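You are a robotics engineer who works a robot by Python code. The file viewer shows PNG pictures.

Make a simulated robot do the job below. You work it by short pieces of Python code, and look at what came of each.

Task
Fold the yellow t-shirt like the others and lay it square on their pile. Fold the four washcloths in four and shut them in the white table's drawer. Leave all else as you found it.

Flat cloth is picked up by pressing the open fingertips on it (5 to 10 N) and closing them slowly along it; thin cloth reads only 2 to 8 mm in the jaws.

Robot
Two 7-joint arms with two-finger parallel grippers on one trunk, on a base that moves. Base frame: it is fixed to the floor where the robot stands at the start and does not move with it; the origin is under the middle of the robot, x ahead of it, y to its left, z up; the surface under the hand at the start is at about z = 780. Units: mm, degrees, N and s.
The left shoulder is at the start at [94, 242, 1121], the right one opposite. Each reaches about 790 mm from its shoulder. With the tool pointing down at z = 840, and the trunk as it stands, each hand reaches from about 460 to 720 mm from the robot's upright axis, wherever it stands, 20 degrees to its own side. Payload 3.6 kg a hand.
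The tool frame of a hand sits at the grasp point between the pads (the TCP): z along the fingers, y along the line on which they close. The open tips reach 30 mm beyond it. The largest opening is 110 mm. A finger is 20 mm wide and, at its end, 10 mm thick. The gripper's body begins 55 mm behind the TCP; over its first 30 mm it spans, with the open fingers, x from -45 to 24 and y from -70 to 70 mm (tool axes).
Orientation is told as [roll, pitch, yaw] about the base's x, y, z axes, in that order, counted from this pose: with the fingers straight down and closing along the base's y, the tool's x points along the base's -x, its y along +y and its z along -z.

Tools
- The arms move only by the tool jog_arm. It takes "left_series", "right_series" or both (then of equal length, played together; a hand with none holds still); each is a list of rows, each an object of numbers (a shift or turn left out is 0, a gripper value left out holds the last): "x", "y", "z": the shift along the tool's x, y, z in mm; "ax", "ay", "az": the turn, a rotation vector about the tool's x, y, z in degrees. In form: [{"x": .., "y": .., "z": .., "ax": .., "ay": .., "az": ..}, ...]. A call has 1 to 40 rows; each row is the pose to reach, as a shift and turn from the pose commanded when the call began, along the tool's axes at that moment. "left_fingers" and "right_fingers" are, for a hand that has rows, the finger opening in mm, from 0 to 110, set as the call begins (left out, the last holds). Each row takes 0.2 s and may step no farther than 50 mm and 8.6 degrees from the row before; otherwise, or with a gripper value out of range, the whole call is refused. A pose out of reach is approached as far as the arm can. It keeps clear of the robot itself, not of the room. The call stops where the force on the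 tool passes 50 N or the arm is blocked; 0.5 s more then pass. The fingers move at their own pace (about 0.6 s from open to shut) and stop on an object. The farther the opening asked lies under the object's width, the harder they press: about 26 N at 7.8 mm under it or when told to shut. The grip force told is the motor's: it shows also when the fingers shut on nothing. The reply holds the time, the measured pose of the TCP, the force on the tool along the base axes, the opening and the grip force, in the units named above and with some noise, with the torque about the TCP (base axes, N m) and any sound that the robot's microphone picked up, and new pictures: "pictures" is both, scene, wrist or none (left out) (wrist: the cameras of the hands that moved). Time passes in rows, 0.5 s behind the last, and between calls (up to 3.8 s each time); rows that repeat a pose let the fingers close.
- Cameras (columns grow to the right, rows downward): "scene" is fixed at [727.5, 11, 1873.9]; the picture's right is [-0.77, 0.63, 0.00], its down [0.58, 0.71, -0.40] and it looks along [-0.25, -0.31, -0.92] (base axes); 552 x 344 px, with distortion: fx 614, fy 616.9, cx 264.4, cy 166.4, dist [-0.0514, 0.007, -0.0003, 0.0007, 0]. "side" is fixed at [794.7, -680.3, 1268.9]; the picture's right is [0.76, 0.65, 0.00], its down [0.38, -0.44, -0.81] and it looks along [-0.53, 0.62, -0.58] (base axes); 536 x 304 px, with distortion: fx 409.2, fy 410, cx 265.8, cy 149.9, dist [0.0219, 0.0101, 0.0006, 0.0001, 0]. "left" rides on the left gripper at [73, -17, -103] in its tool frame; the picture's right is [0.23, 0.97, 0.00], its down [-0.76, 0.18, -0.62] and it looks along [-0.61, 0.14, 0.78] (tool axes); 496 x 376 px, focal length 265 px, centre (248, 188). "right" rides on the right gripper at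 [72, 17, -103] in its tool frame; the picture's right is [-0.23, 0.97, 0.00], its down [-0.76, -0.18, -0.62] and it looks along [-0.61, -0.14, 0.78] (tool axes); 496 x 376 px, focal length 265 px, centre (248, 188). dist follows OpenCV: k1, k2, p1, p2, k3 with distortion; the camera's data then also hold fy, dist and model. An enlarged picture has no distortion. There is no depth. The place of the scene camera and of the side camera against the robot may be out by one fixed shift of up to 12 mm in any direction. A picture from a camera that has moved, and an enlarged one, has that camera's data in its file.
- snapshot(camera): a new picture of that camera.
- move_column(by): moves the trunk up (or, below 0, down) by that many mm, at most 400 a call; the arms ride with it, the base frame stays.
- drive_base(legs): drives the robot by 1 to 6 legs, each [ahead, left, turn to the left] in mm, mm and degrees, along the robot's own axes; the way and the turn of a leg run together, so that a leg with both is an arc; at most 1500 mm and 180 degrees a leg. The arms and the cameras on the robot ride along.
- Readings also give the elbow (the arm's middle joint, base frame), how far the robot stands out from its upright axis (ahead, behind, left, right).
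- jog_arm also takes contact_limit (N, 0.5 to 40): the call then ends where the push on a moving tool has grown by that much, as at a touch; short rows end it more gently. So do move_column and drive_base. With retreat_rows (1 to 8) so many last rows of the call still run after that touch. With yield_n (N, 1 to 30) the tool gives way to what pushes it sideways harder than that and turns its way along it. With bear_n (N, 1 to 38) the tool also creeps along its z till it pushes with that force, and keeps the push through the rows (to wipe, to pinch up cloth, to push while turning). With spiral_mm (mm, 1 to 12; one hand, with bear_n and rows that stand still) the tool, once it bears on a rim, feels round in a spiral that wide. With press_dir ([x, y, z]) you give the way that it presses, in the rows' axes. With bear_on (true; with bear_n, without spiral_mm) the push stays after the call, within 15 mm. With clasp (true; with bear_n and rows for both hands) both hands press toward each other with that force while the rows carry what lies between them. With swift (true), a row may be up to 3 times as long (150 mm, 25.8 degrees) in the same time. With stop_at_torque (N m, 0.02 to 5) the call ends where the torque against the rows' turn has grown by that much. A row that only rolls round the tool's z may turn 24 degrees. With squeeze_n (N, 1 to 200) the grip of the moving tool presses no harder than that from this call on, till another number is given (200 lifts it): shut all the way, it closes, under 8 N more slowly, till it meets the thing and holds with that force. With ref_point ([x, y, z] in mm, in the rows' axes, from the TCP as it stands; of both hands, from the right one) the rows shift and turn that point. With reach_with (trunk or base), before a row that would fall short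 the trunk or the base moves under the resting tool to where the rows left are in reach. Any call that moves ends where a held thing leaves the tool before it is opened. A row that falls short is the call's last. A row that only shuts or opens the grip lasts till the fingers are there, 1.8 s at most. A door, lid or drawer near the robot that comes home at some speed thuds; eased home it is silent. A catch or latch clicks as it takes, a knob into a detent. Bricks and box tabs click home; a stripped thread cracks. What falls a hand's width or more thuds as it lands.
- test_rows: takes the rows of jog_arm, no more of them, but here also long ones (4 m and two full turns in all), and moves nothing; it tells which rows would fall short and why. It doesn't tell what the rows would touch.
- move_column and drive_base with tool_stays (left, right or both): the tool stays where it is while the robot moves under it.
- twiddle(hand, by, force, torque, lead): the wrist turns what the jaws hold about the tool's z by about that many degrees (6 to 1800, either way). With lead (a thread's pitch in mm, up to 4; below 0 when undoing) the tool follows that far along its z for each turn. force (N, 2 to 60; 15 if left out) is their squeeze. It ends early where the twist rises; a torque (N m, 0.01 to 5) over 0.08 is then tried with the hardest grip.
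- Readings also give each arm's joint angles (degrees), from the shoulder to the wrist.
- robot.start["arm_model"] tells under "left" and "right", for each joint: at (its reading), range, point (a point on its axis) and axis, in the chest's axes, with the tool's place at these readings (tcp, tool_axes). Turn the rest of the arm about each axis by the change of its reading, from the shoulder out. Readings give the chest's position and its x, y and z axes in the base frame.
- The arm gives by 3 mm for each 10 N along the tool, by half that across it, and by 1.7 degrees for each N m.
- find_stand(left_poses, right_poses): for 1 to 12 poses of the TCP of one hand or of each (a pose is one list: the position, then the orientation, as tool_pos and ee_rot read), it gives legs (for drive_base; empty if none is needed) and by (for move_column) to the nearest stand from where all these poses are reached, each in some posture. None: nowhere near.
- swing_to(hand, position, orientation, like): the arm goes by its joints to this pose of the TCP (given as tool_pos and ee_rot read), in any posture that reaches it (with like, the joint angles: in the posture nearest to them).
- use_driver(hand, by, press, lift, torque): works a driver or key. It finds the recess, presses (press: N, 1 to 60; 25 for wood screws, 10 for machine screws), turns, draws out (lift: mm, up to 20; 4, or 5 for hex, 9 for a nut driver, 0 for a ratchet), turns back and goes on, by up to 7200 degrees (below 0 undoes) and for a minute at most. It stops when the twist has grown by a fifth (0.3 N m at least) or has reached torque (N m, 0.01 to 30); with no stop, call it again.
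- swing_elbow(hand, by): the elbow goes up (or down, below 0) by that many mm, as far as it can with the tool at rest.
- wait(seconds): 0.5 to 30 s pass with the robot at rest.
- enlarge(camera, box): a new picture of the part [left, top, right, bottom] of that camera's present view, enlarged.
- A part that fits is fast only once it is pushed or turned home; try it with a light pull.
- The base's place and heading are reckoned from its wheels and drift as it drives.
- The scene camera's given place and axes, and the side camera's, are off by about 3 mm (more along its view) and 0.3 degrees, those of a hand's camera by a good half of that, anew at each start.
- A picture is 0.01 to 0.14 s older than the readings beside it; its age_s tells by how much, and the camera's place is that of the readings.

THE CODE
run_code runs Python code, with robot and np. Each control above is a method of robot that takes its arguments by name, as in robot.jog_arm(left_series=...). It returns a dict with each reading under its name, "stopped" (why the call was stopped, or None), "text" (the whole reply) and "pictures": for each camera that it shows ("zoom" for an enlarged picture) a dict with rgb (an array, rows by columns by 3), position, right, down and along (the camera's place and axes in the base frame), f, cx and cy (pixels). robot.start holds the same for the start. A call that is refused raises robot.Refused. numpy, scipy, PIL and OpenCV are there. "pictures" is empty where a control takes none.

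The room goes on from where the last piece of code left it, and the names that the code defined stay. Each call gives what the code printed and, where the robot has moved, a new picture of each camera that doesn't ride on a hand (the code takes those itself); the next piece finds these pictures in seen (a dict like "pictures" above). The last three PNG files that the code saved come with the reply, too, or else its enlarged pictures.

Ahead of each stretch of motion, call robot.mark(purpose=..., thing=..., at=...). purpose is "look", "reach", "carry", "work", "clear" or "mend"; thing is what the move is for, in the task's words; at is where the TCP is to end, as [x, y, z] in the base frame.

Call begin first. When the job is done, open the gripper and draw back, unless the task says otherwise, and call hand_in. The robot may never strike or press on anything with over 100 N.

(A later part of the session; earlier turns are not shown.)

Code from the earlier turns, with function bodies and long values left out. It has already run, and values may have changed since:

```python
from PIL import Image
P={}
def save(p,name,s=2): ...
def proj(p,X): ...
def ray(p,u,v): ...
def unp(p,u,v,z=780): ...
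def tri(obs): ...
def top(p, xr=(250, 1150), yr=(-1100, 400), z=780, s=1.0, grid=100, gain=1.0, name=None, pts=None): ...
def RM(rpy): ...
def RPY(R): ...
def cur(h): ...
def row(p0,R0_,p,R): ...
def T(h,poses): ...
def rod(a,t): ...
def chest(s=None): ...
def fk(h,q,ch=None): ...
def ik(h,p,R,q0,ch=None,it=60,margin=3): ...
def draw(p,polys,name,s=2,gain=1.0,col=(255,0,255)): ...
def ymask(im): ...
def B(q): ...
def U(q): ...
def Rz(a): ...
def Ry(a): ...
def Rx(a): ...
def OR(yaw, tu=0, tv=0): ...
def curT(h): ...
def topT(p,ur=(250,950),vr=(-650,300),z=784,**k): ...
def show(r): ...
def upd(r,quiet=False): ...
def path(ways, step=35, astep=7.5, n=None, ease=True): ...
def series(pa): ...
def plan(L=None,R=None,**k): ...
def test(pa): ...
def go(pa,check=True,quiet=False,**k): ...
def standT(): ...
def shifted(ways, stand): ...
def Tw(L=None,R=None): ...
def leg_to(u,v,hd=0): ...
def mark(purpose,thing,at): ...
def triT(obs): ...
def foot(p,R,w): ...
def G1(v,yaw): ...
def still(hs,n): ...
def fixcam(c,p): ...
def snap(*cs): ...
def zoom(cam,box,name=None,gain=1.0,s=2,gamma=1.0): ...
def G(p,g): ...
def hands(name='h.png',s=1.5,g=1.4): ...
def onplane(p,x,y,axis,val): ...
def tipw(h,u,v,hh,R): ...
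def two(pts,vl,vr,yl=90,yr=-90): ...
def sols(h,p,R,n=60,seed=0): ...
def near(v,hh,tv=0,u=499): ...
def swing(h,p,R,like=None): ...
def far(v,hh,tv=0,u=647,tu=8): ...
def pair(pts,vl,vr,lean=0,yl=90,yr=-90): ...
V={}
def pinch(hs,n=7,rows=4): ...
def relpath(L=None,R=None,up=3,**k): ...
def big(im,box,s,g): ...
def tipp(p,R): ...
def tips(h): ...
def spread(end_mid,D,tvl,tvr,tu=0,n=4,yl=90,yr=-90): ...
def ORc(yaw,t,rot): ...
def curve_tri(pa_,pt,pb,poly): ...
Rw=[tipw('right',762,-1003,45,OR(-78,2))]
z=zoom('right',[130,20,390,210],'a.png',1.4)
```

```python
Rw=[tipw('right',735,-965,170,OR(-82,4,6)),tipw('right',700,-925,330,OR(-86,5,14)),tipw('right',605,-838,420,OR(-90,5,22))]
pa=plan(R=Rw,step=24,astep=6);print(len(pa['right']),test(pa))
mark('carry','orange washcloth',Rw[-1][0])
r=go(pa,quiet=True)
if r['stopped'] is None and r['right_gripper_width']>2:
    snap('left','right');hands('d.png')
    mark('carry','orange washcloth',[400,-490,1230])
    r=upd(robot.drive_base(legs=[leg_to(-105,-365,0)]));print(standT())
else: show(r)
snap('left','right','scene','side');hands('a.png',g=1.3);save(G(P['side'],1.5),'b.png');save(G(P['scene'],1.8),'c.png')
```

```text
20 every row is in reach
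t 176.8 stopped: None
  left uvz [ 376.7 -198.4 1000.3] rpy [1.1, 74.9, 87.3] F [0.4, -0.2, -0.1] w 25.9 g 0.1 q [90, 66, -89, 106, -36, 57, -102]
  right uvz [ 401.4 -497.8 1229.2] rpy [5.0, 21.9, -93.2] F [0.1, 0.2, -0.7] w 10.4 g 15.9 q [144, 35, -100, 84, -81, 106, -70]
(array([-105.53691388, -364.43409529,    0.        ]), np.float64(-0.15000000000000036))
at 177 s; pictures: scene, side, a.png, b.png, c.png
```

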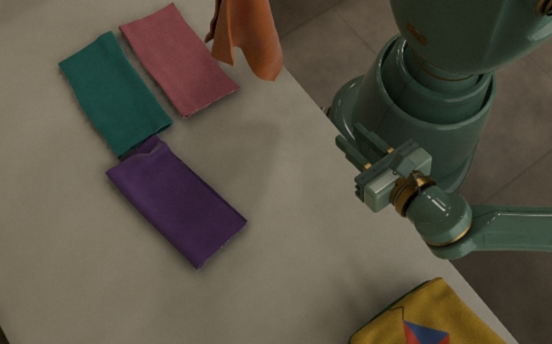

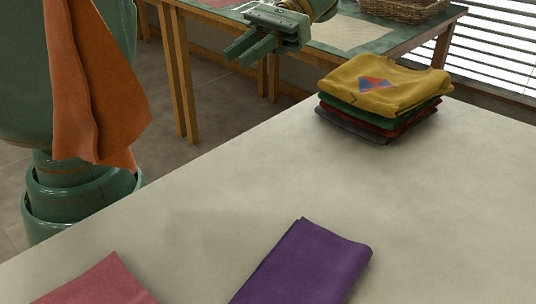

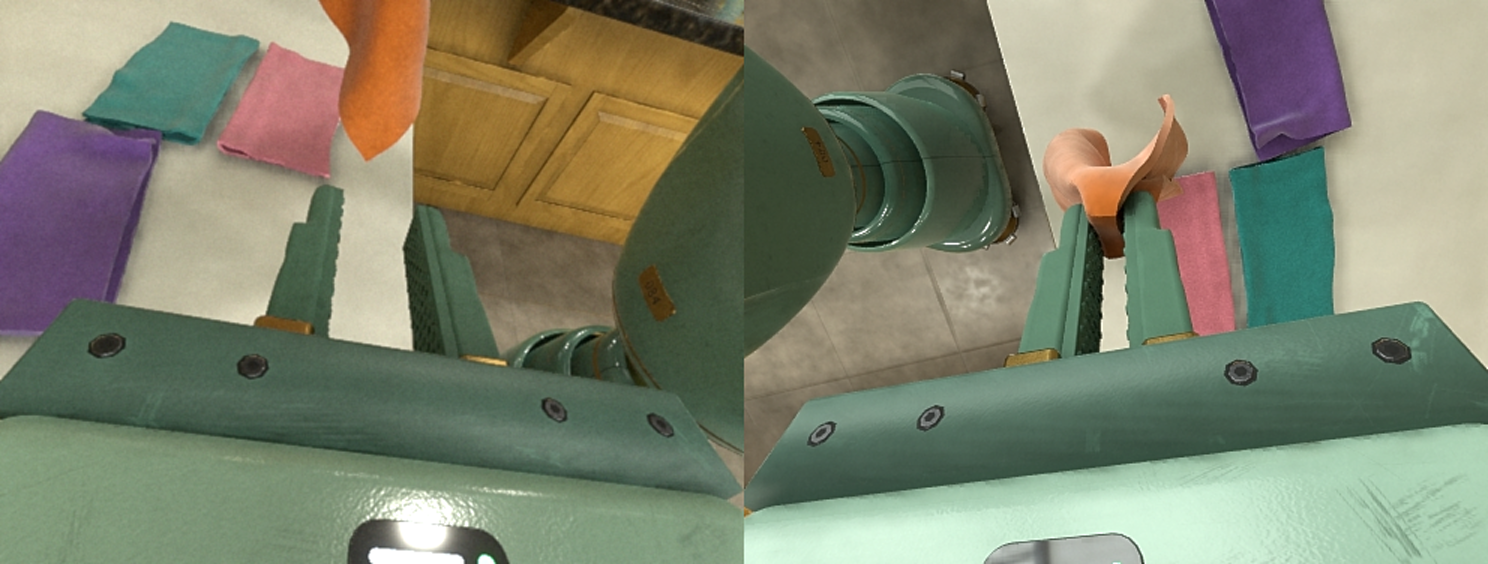

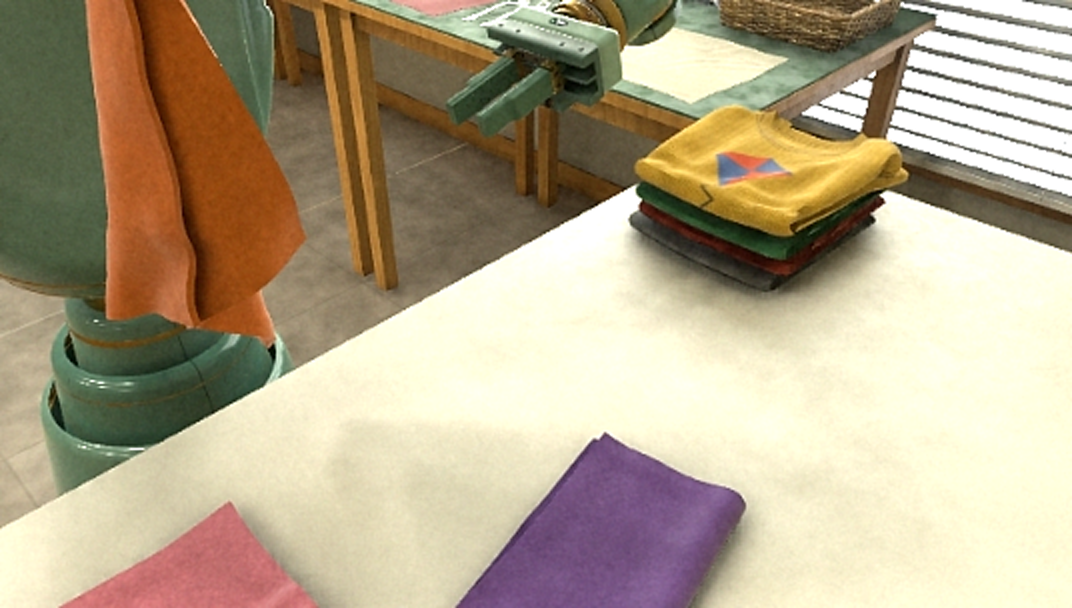

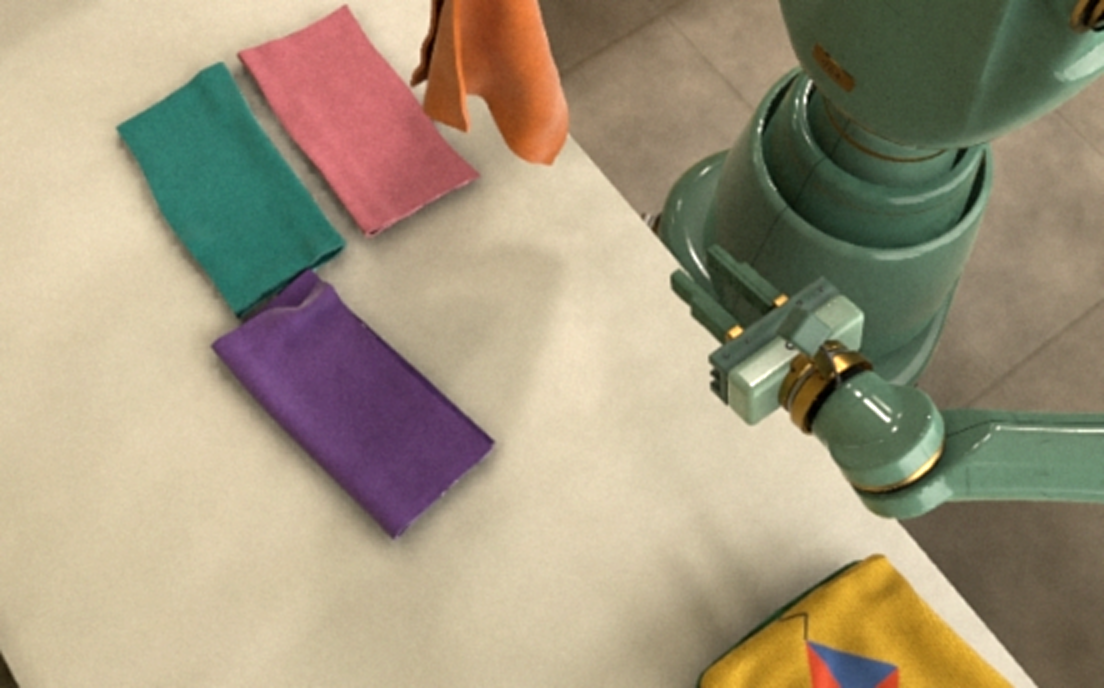

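```python
snap('side')
zs=zoom('side',[30,40,200,190],'a.png',1.8)
zc=zoom('scene',[190,0,300,90],'b.png',1.8)
zr=zoom('right',[190,50,320,180],'c.png',1.1)
```

```text
at 182 s; pictures: a.png, b.png, c.png
```

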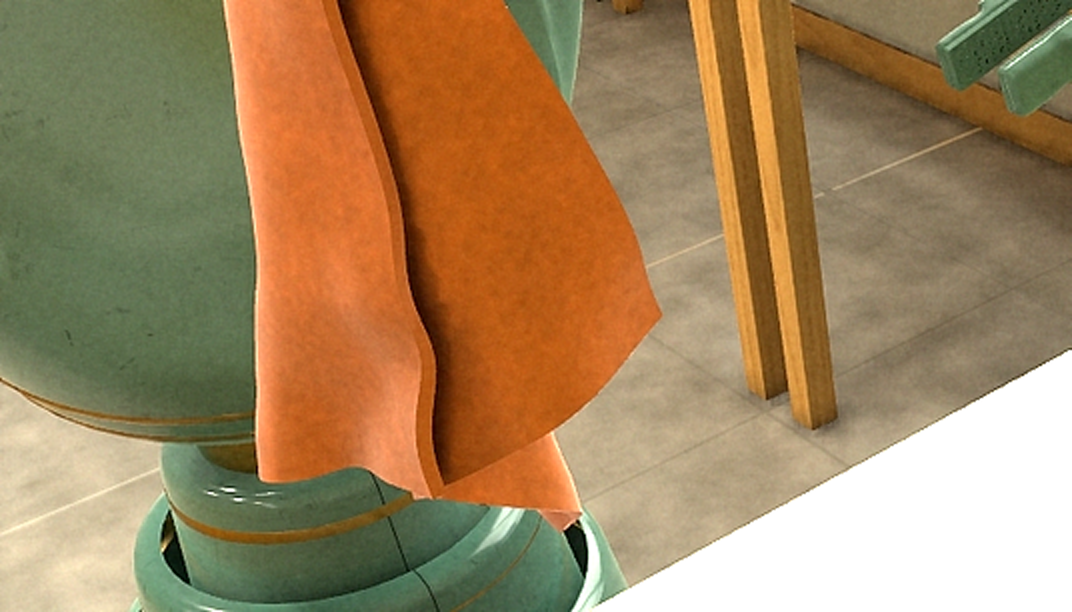

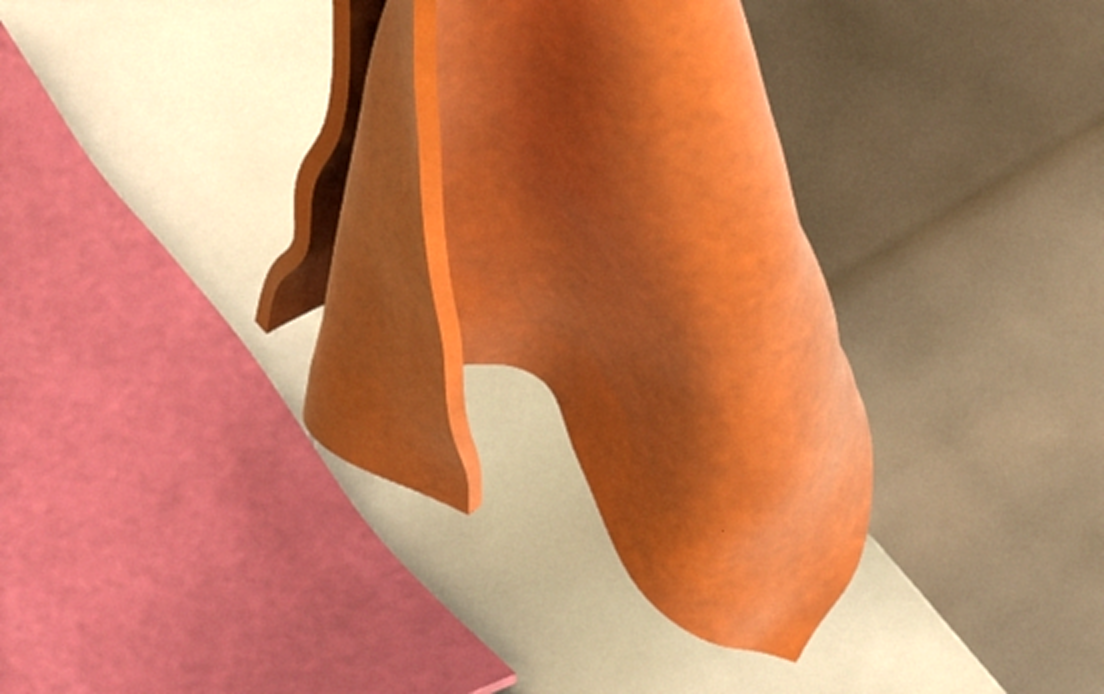

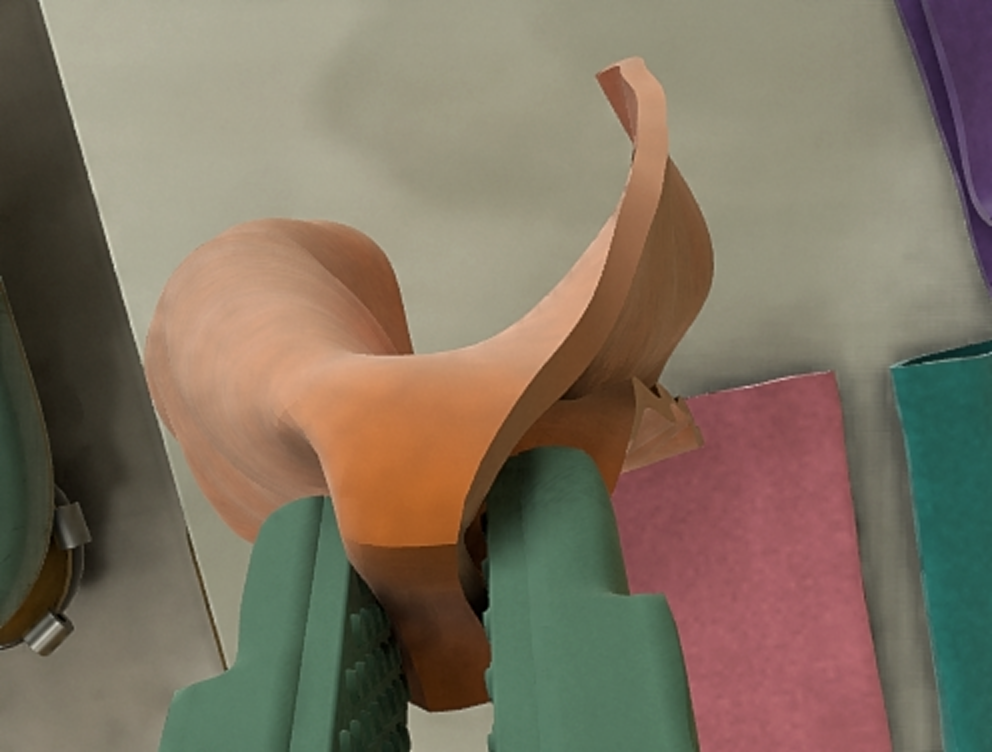

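```python
c1=[(zs,661/2,316/2),(zc,472/2,512/2),(zr,607/2,70/2)]
print('c1',triT(c1),triT(c1[:2]),triT([c1[0],c1[2]]))
print('c2',triT([(zs,436/2,498/2),(zc,263/2,328/2)]),'bottom',triT([(zs,565/2,528/2),(zc,797/2,660/2)]))
low=np.array([(470,514),(400,482),(325,448),(305,425)])/2
up=np.array([(474,510),(472,470),(457,410),(450,330),(432,220),(422,0)])/2
for q in [(625,360),(590,402),(555,430)]:print('low',curve_tri(zs,np.array(q)/2,zc,low))
for q in [(645,270),(615,190),(560,95)]:print('up',curve_tri(zs,np.array(q)/2,zc,up))
print('grip',tips('right'))
```

```text
c1 (array([ 452.7, -423.5, 1006.8]), array([1.2, 2.8, 3. ])) (array([ 454.5, -425.1, 1007.4]), array([1., 1.])) (array([ 450.9, -421.4, 1004.1]), array([0.8, 0.8]))
c2 (array([ 457.9, -504. ,  985.3]), array([1.2, 1.2])) bottom (array([ 364.5, -423.8,  873.4]), array([6.2, 6.2]))
low (array([ 454.7, -438.3,  997.7]), np.float64(0.0))
low (array([ 459.7, -454.1,  992.9]), np.float64(0.0))
low (array([ 466.1, -469.1,  993.7]), np.float64(0.0))
up (array([ 453. , -425.8, 1022.1]), np.float64(0.0))
up (array([ 452.8, -430.2, 1049.3]), np.float64(0.1))
up (array([ 449. , -438.7, 1079.2]), np.float64(0.1))
grip [ 403.94036816 -486.63826422 1201.4708333 ]
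at 182 s; pictures: none, as the robot has not moved
```

```python
Rg=Rz(8)@OR(90,0,-75)
L=[tipp([425,-320,1020],Rz(5)@OR(90,0,-75)),tipp([448,-403,1026],Rg)]
pa=plan(L=L,step=30);print(test(pa))
mark('reach','orange washcloth',L[-1][0])
go(pa)
zs=zoom('side',[90,60,230,160],'a.png',1.8)
zc=zoom('scene',[200,20,300,100],'b.png',1.8)
zl=zoom('left',[150,0,370,170],'c.png',1.5)
```

```text
every row is in reach
t 186.4 stopped: None
  left uvz [ 443.7 -374.  1034.1] rpy [0.3, 74.8, 94.6] F [0.2, -0.1, -0.1] w 25.9 g 0.0 q [100, 38, -94, 99, -36, 26, -73]
  right uvz [ 401.1 -497.3 1229.4] rpy [5.0, 21.9, -93.2] F [0.2, 0.3, -0.4] w 10.4 g 15.5 q [144, 35, -100, 84, -81, 106, -70]
   left joints allow a turn about the tool's z of : [120.0, -320.0]
at 186 s; pictures: scene, side, a.png, b.png, c.png
```

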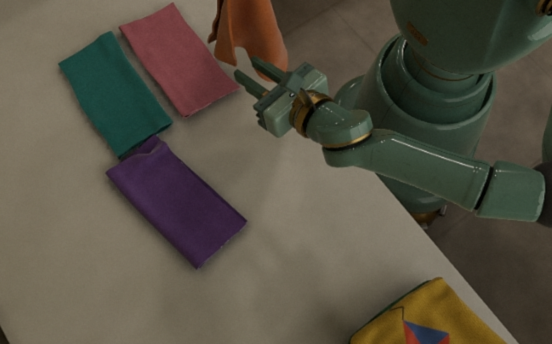

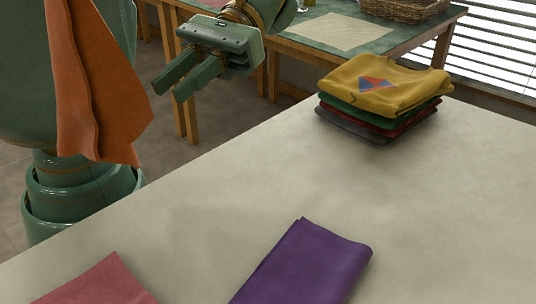

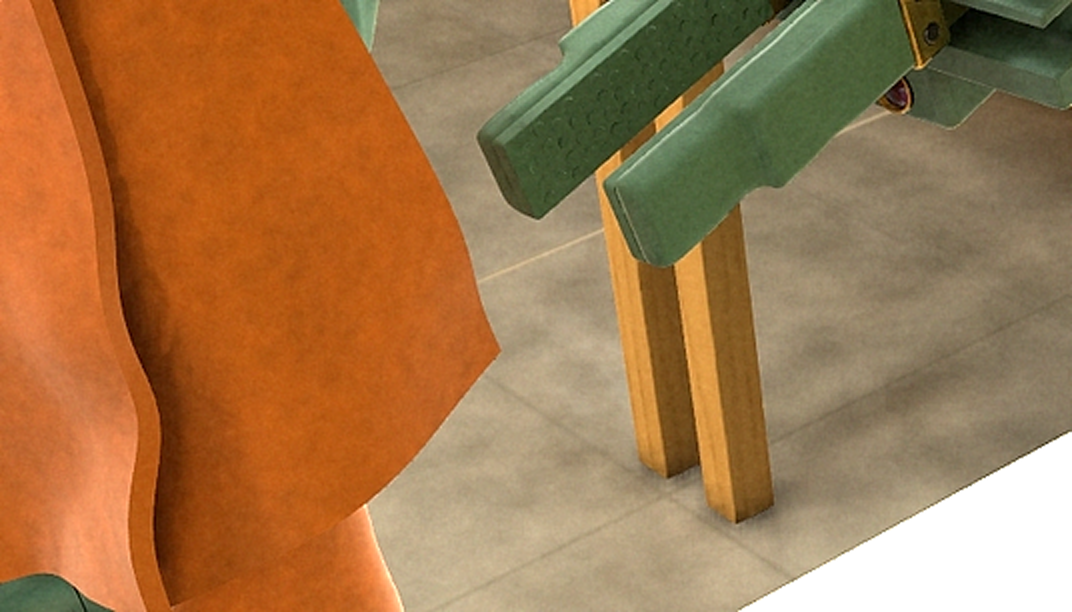

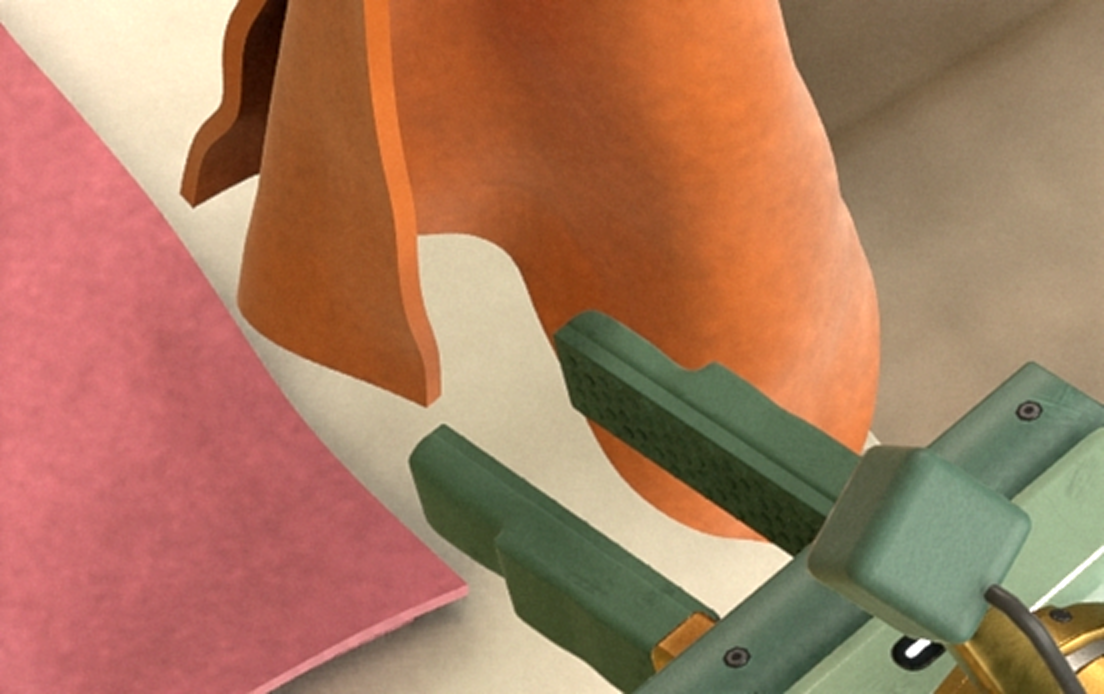

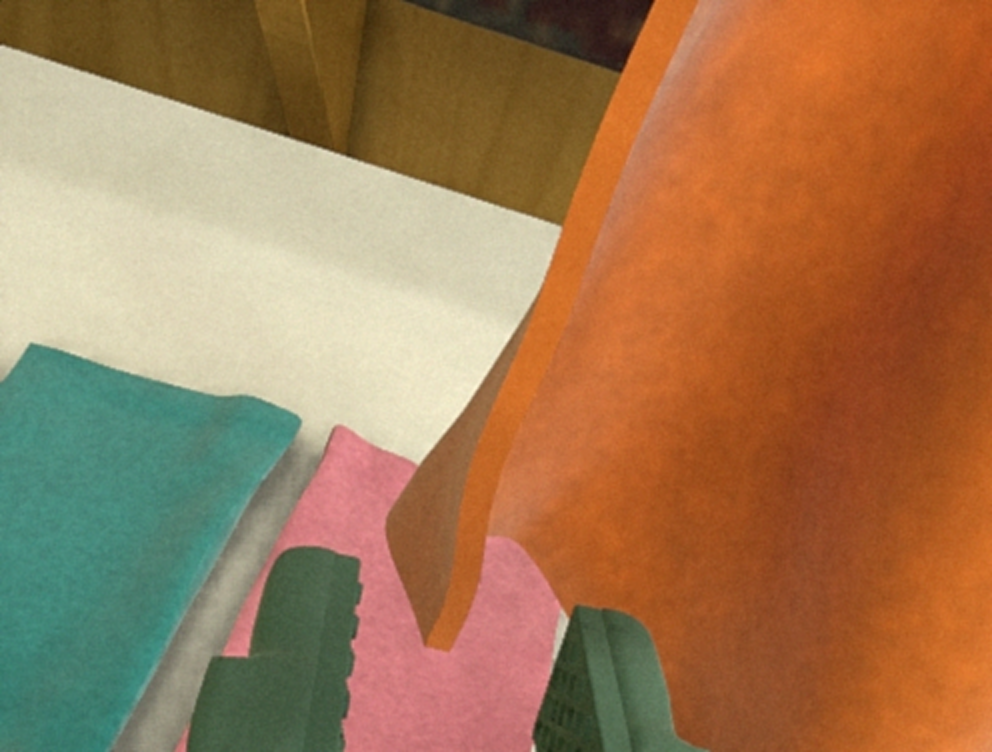

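```python
c=triT([(zs,499/2,351/2),(zc,433/2,404/2),(zl,437/2,648/2)]);print('corner',c)
L=[tipp(c[0]+[1.5,-17,7],Rg)]
mark('reach','orange washcloth',L[-1][0])
go(plan(L=L,step=13),quiet=True)
mark('work','orange washcloth',L[-1][0])
upd(robot.jog_arm(**still(['left'],3),left_fingers=0,squeeze_n=200))
zs=zoom('side',[70,60,210,160],'a.png',1.8)
print(tips('left'),tips('right'),np.linalg.norm(tips('left')-tips('right')))
```

```text
corner (array([ 449.3, -424.1, 1003.6]), array([0.8, 2.1, 1.9]))
t 188.8 stopped: None
  left uvz [ 445.9 -411.8 1018.1] rpy [-0.8, 75.2, 94.0] F [0.3, -0.2, 0.1] w 2.9 g 26.1 q [98, 32, -95, 96, -37, 21, -71]
  right uvz [ 401.  -497.4 1229.4] rpy [5.0, 21.9, -93.2] F [-0.1, 0.2, -0.3] w 10.4 g 16.1 q [144, 35, -100, 84, -81, 106, -70]
   left_mean force : [0.15, -0.05, 0.13]
   right_mean force : [0.11, 0.3, -0.57]
   left joints allow a turn about the tool's z of : [120.0, -330.0]
[ 450.07878494 -440.47854662 1010.43737426] [ 403.51636788 -486.26379958 1201.6708333 ] 202.07568860952034
at 189 s; pictures: scene, side, a.png
```

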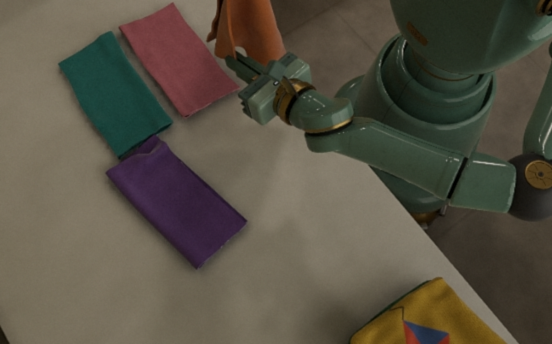

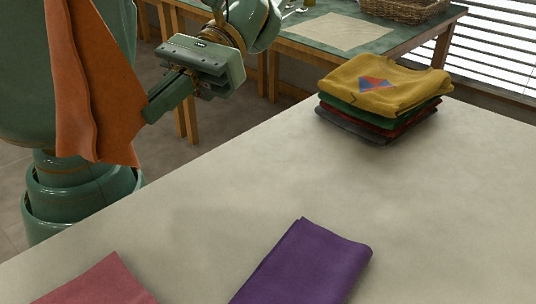

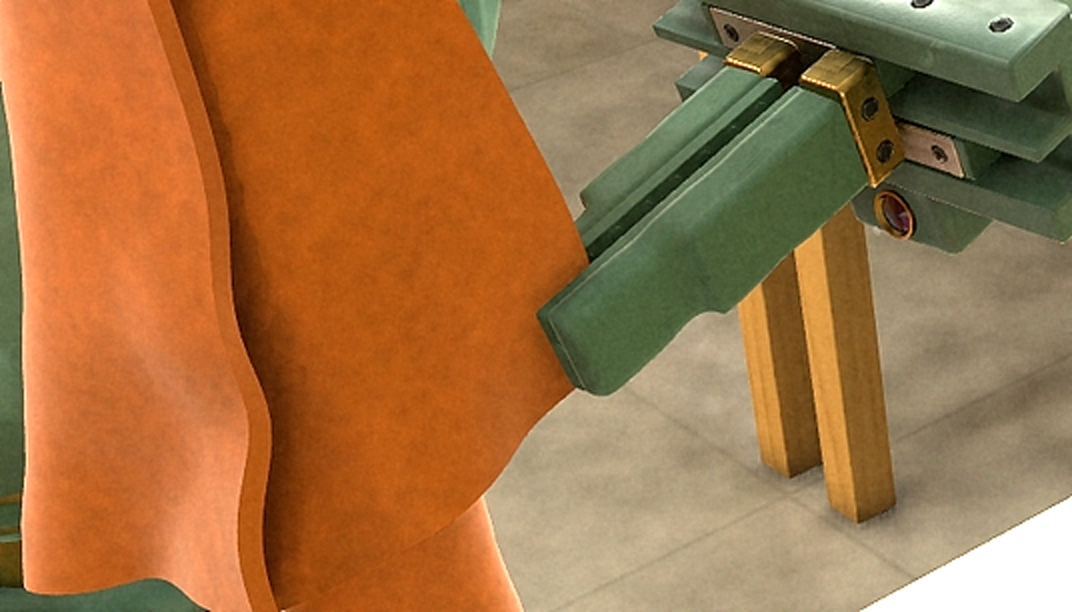

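```python
L,Rw=spread([372,-348,1072],226,-5,6)
pa=plan(L=L,R=Rw,step=20,astep=5);print(len(pa['left']),test(pa))
mark('work','orange washcloth',L[-1][0])
go(pa)
snap('left','right','scene','side');hands('a.png',g=1.3);zs=zoom('side',[20,0,280,200],'b.png',1.6);save(G(P['scene'],1.8),'c.png')
```

```text
16 every row is in reach
t 192.9 stopped: None
  left uvz [ 372.4 -231.9 1102.1] rpy [-0.1, 5.1, 86.4] F [0.0, -0.1, 0.0] w 2.9 g 26.4 q [150, 30, -122, 101, -75, 90, -61]
  right uvz [ 372.  -464.8 1101.1] rpy [0.2, 6.0, -93.7] F [0.1, 0.2, -0.3] w 10.8 g 16.1 q [137, 30, -105, 100, -88, 100, -55]
   left joints allow a turn about the tool's z of : [110.0, -240.0]
   right joints allow a turn about the tool's z of : [230.0, -110.0]
at 194 s; pictures: scene, side, a.png, b.png, c.png
```

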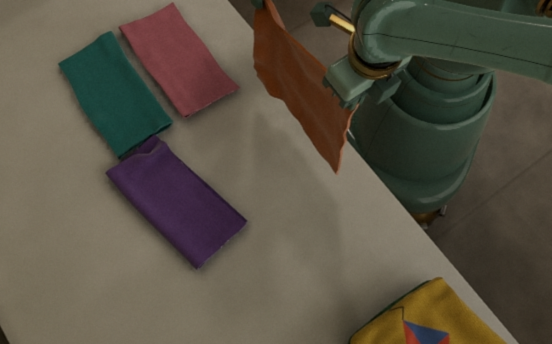

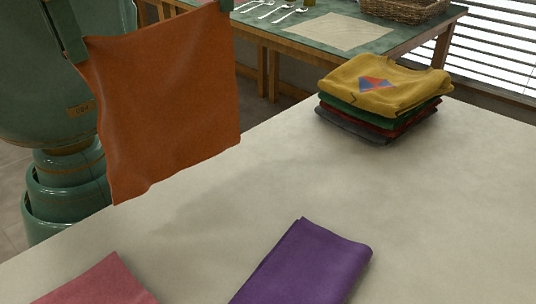

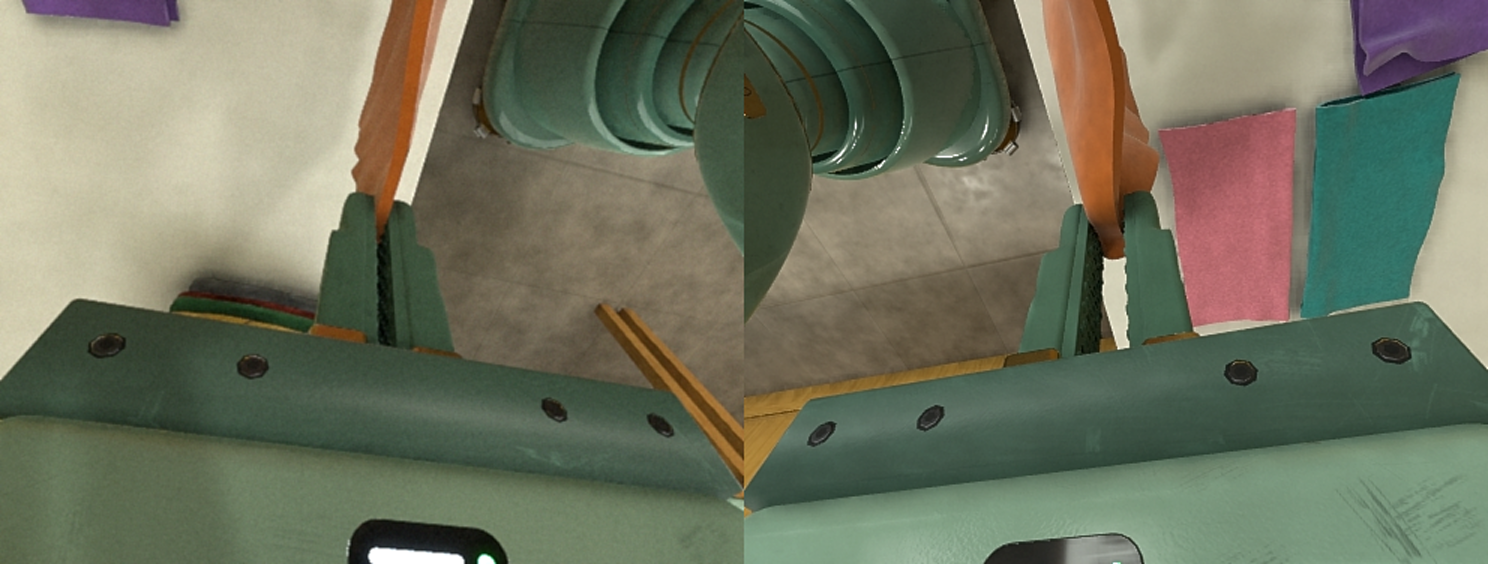

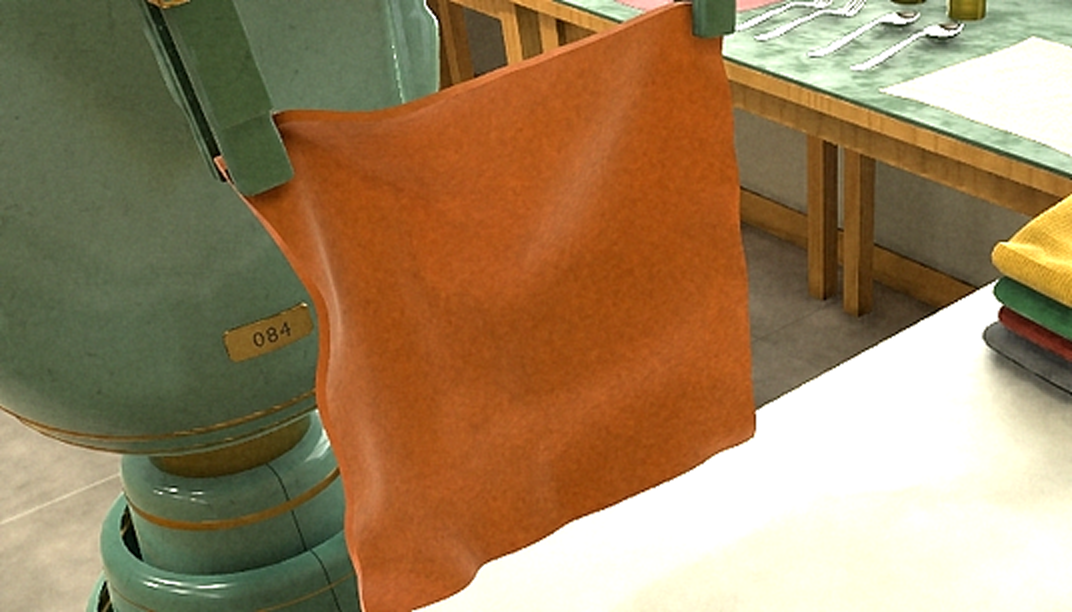

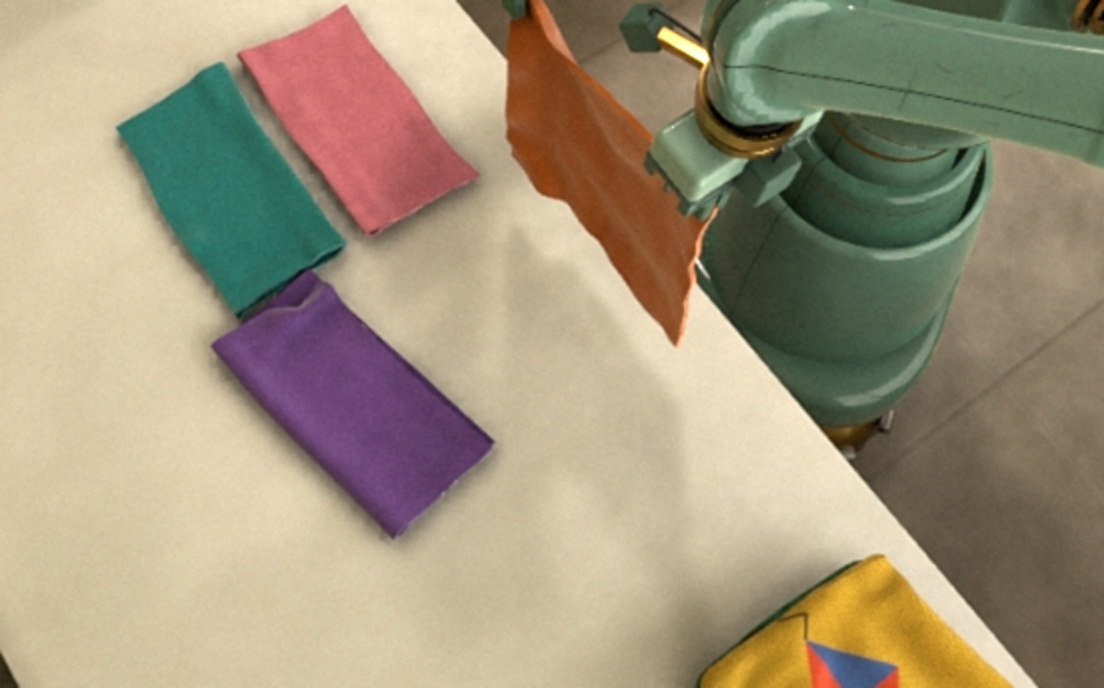

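```python
bl=triT([(zs,753/2,436/2),(P['scene'],678/2,345/2)]);br=triT([(P['side'],113.5,205),(P['scene'],512/2,153/2)]);print(bl,br)
pts=[(372,270,2),(398,238,5),(462,178,10),(528,120,16)]
L=[tipp([u,-231,780+hh],OR(90,t,-4)) for u,hh,t in pts]
Rw=[tipp([u,-465,780+hh],OR(-90,t,5)) for u,hh,t in pts]
pa=plan(L=L,R=Rw,step=15,astep=5);print(len(pa['left']),test(pa))
if min(bl[0][2],br[0][2])>803:
    mark('work','orange washcloth',L[-1][0])
    go(pa)
    snap('left','right','scene','side');hands('a.png',g=1.3)
    topT(P['scene'],(300,630),(-540,-180),z=782,s=2.5,grid=50,gain=1.8,name='b.png')
    a=topT(P['left'],(330,590),(-400,-180),z=782,s=2.6,grid=50,gain=1.4)
    b=topT(P['right'],(330,590),(-540,-320),z=783,s=2.6,grid=50,gain=1.3)
    Image.fromarray(np.hstack([a,b])).save('c.png')
```

```text
(array([ 372.5, -222.6,  831.6]), array([3., 3.])) (array([ 378.3, -473.6,  845.4]), array([1.9, 1.9]))
17 every row is in reach
t 198.9 stopped: None
  left uvz [ 519.6 -229.2  928.3] rpy [-15.8, 4.1, 86.3] F [0.1, -1.0, 0.4] w 2.9 g 26.4 q [124, 22, -128, 84, -92, 62, -50]
  right uvz [ 519.5 -466.5  928.8] rpy [15.6, 4.9, -93.4] F [0.1, 0.6, -0.3] w 9.4 g 26.1 q [115, 22, -112, 82, -107, 74, -50]
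   left joints allow a turn about the tool's z of : [120.0, -220.0]
   right joints allow a turn about the tool's z of : [250.0, -120.0]
at 199 s; pictures: scene, side, a.png, b.png, c.png
```

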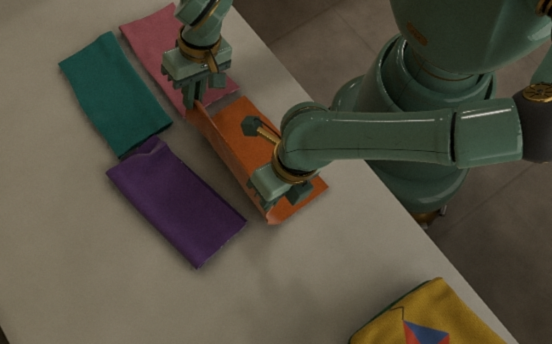

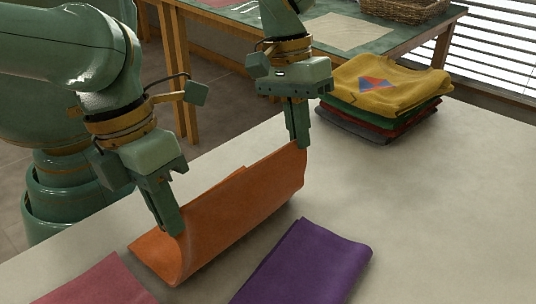

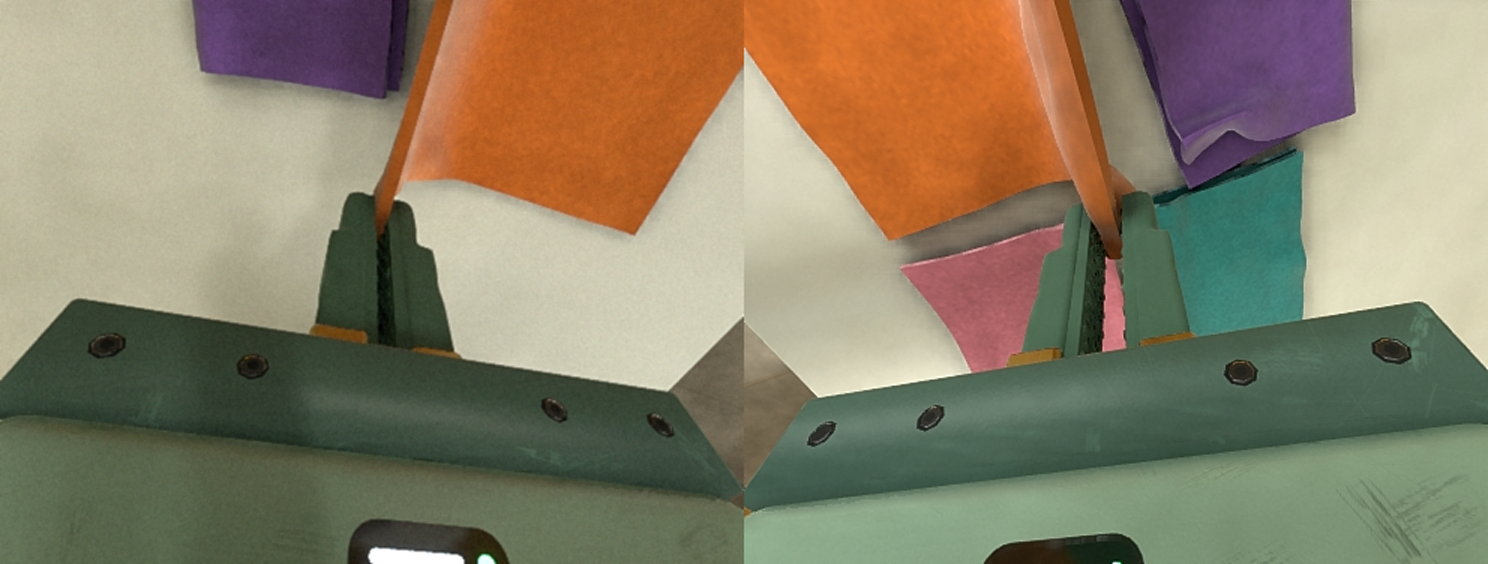

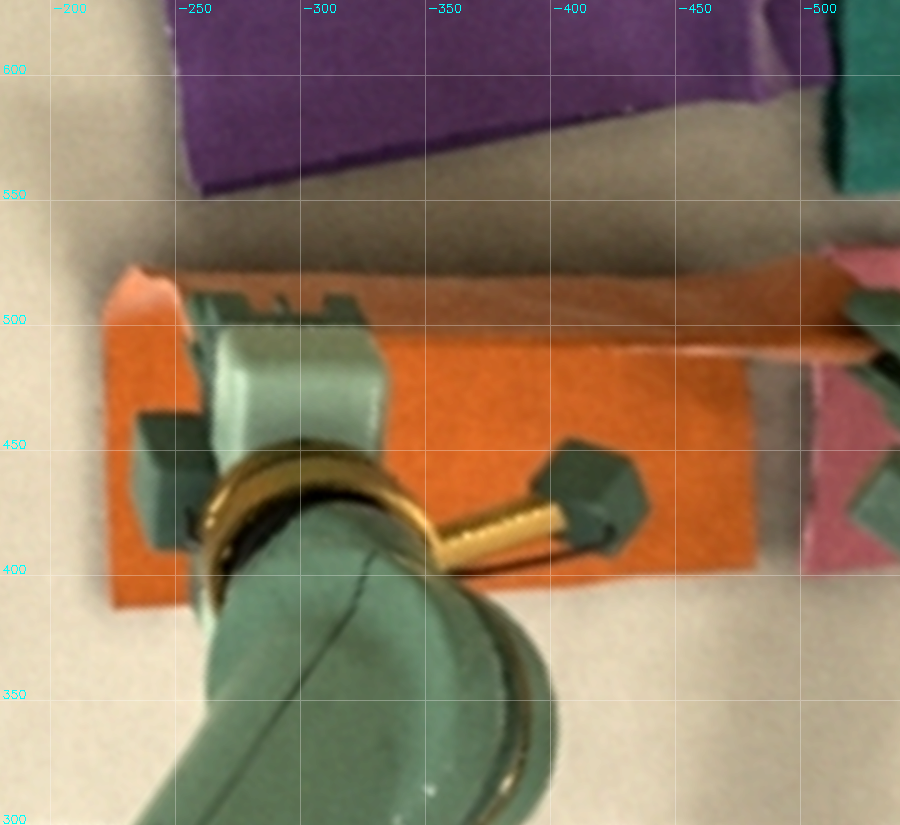

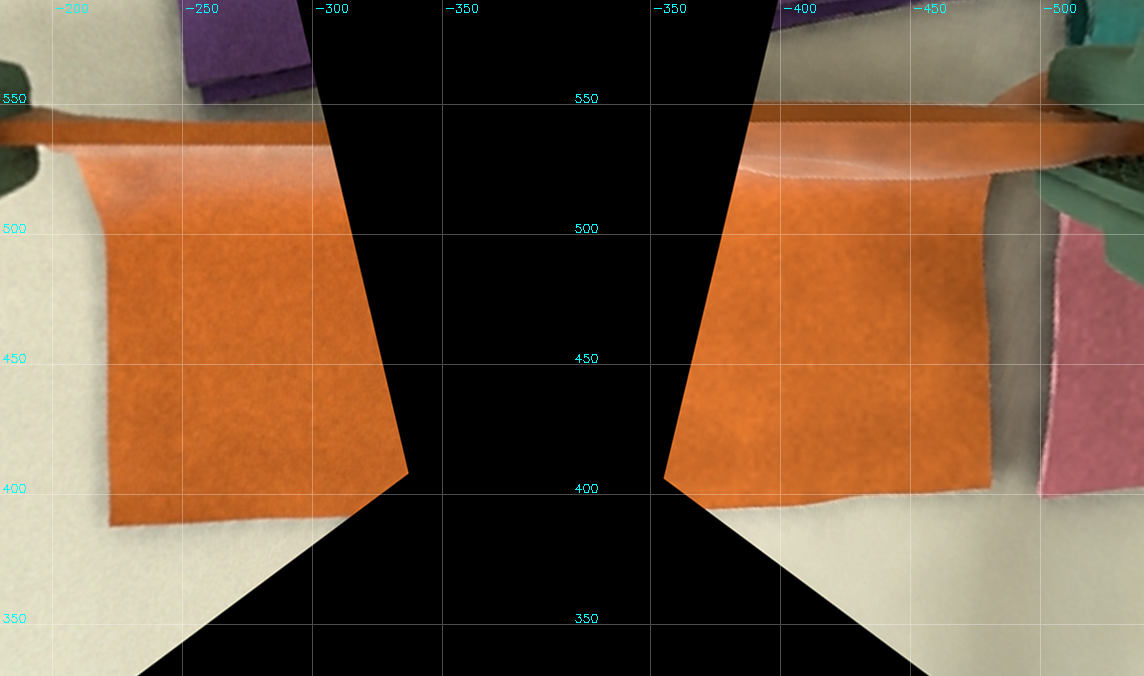

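```python
L=[tipp([u,-231,780+hh],Rz(3)@OR(90,t,-3)) for u,hh,t in [(505,112,20),(460,68,28),(418,25,34),(401,13,36)]]
Rw=[tipp([u,-464.5,782+hh],Rz(3)@OR(-90,t,3)) for u,hh,t in [(517,106,20),(477,64,28),(439,25,34),(423,14,36)]]
pa=plan(L=L,R=Rw,step=13,astep=5);print(len(pa['left']),test(pa))
mark('work','orange washcloth',L[-1][0])
go(pa)
snap('left','right','scene','side');hands('a.png',g=1.3)
topT(P['scene'],(300,630),(-540,-180),z=786,s=2.5,grid=50,gain=1.8,name='b.png')
zs=zoom('side',[100,140,330,304],'c.png',1.5)
```

```text
15 every row is in reach
t 202.9 stopped: None
  left uvz [ 383.7 -230.5  817.1] rpy [-35.7, 2.8, 89.3] F [0.4, -0.6, 0.2] w 2.9 g 26.0 q [122, 15, -147, 124, -164, 65, 32]
  right uvz [ 405.8 -466.5  820.1] rpy [35.9, 2.9, -90.3] F [0.1, 0.4, -0.1] w 6.5 g 26.6 q [111, 24, -130, 118, -163, 71, 7]
   left joints allow a turn about the tool's z of : [200.0, -140.0]
   right joints allow a turn about the tool's z of : [160.0, -200.0]
at 203 s; pictures: scene, side, a.png, b.png, c.png
```

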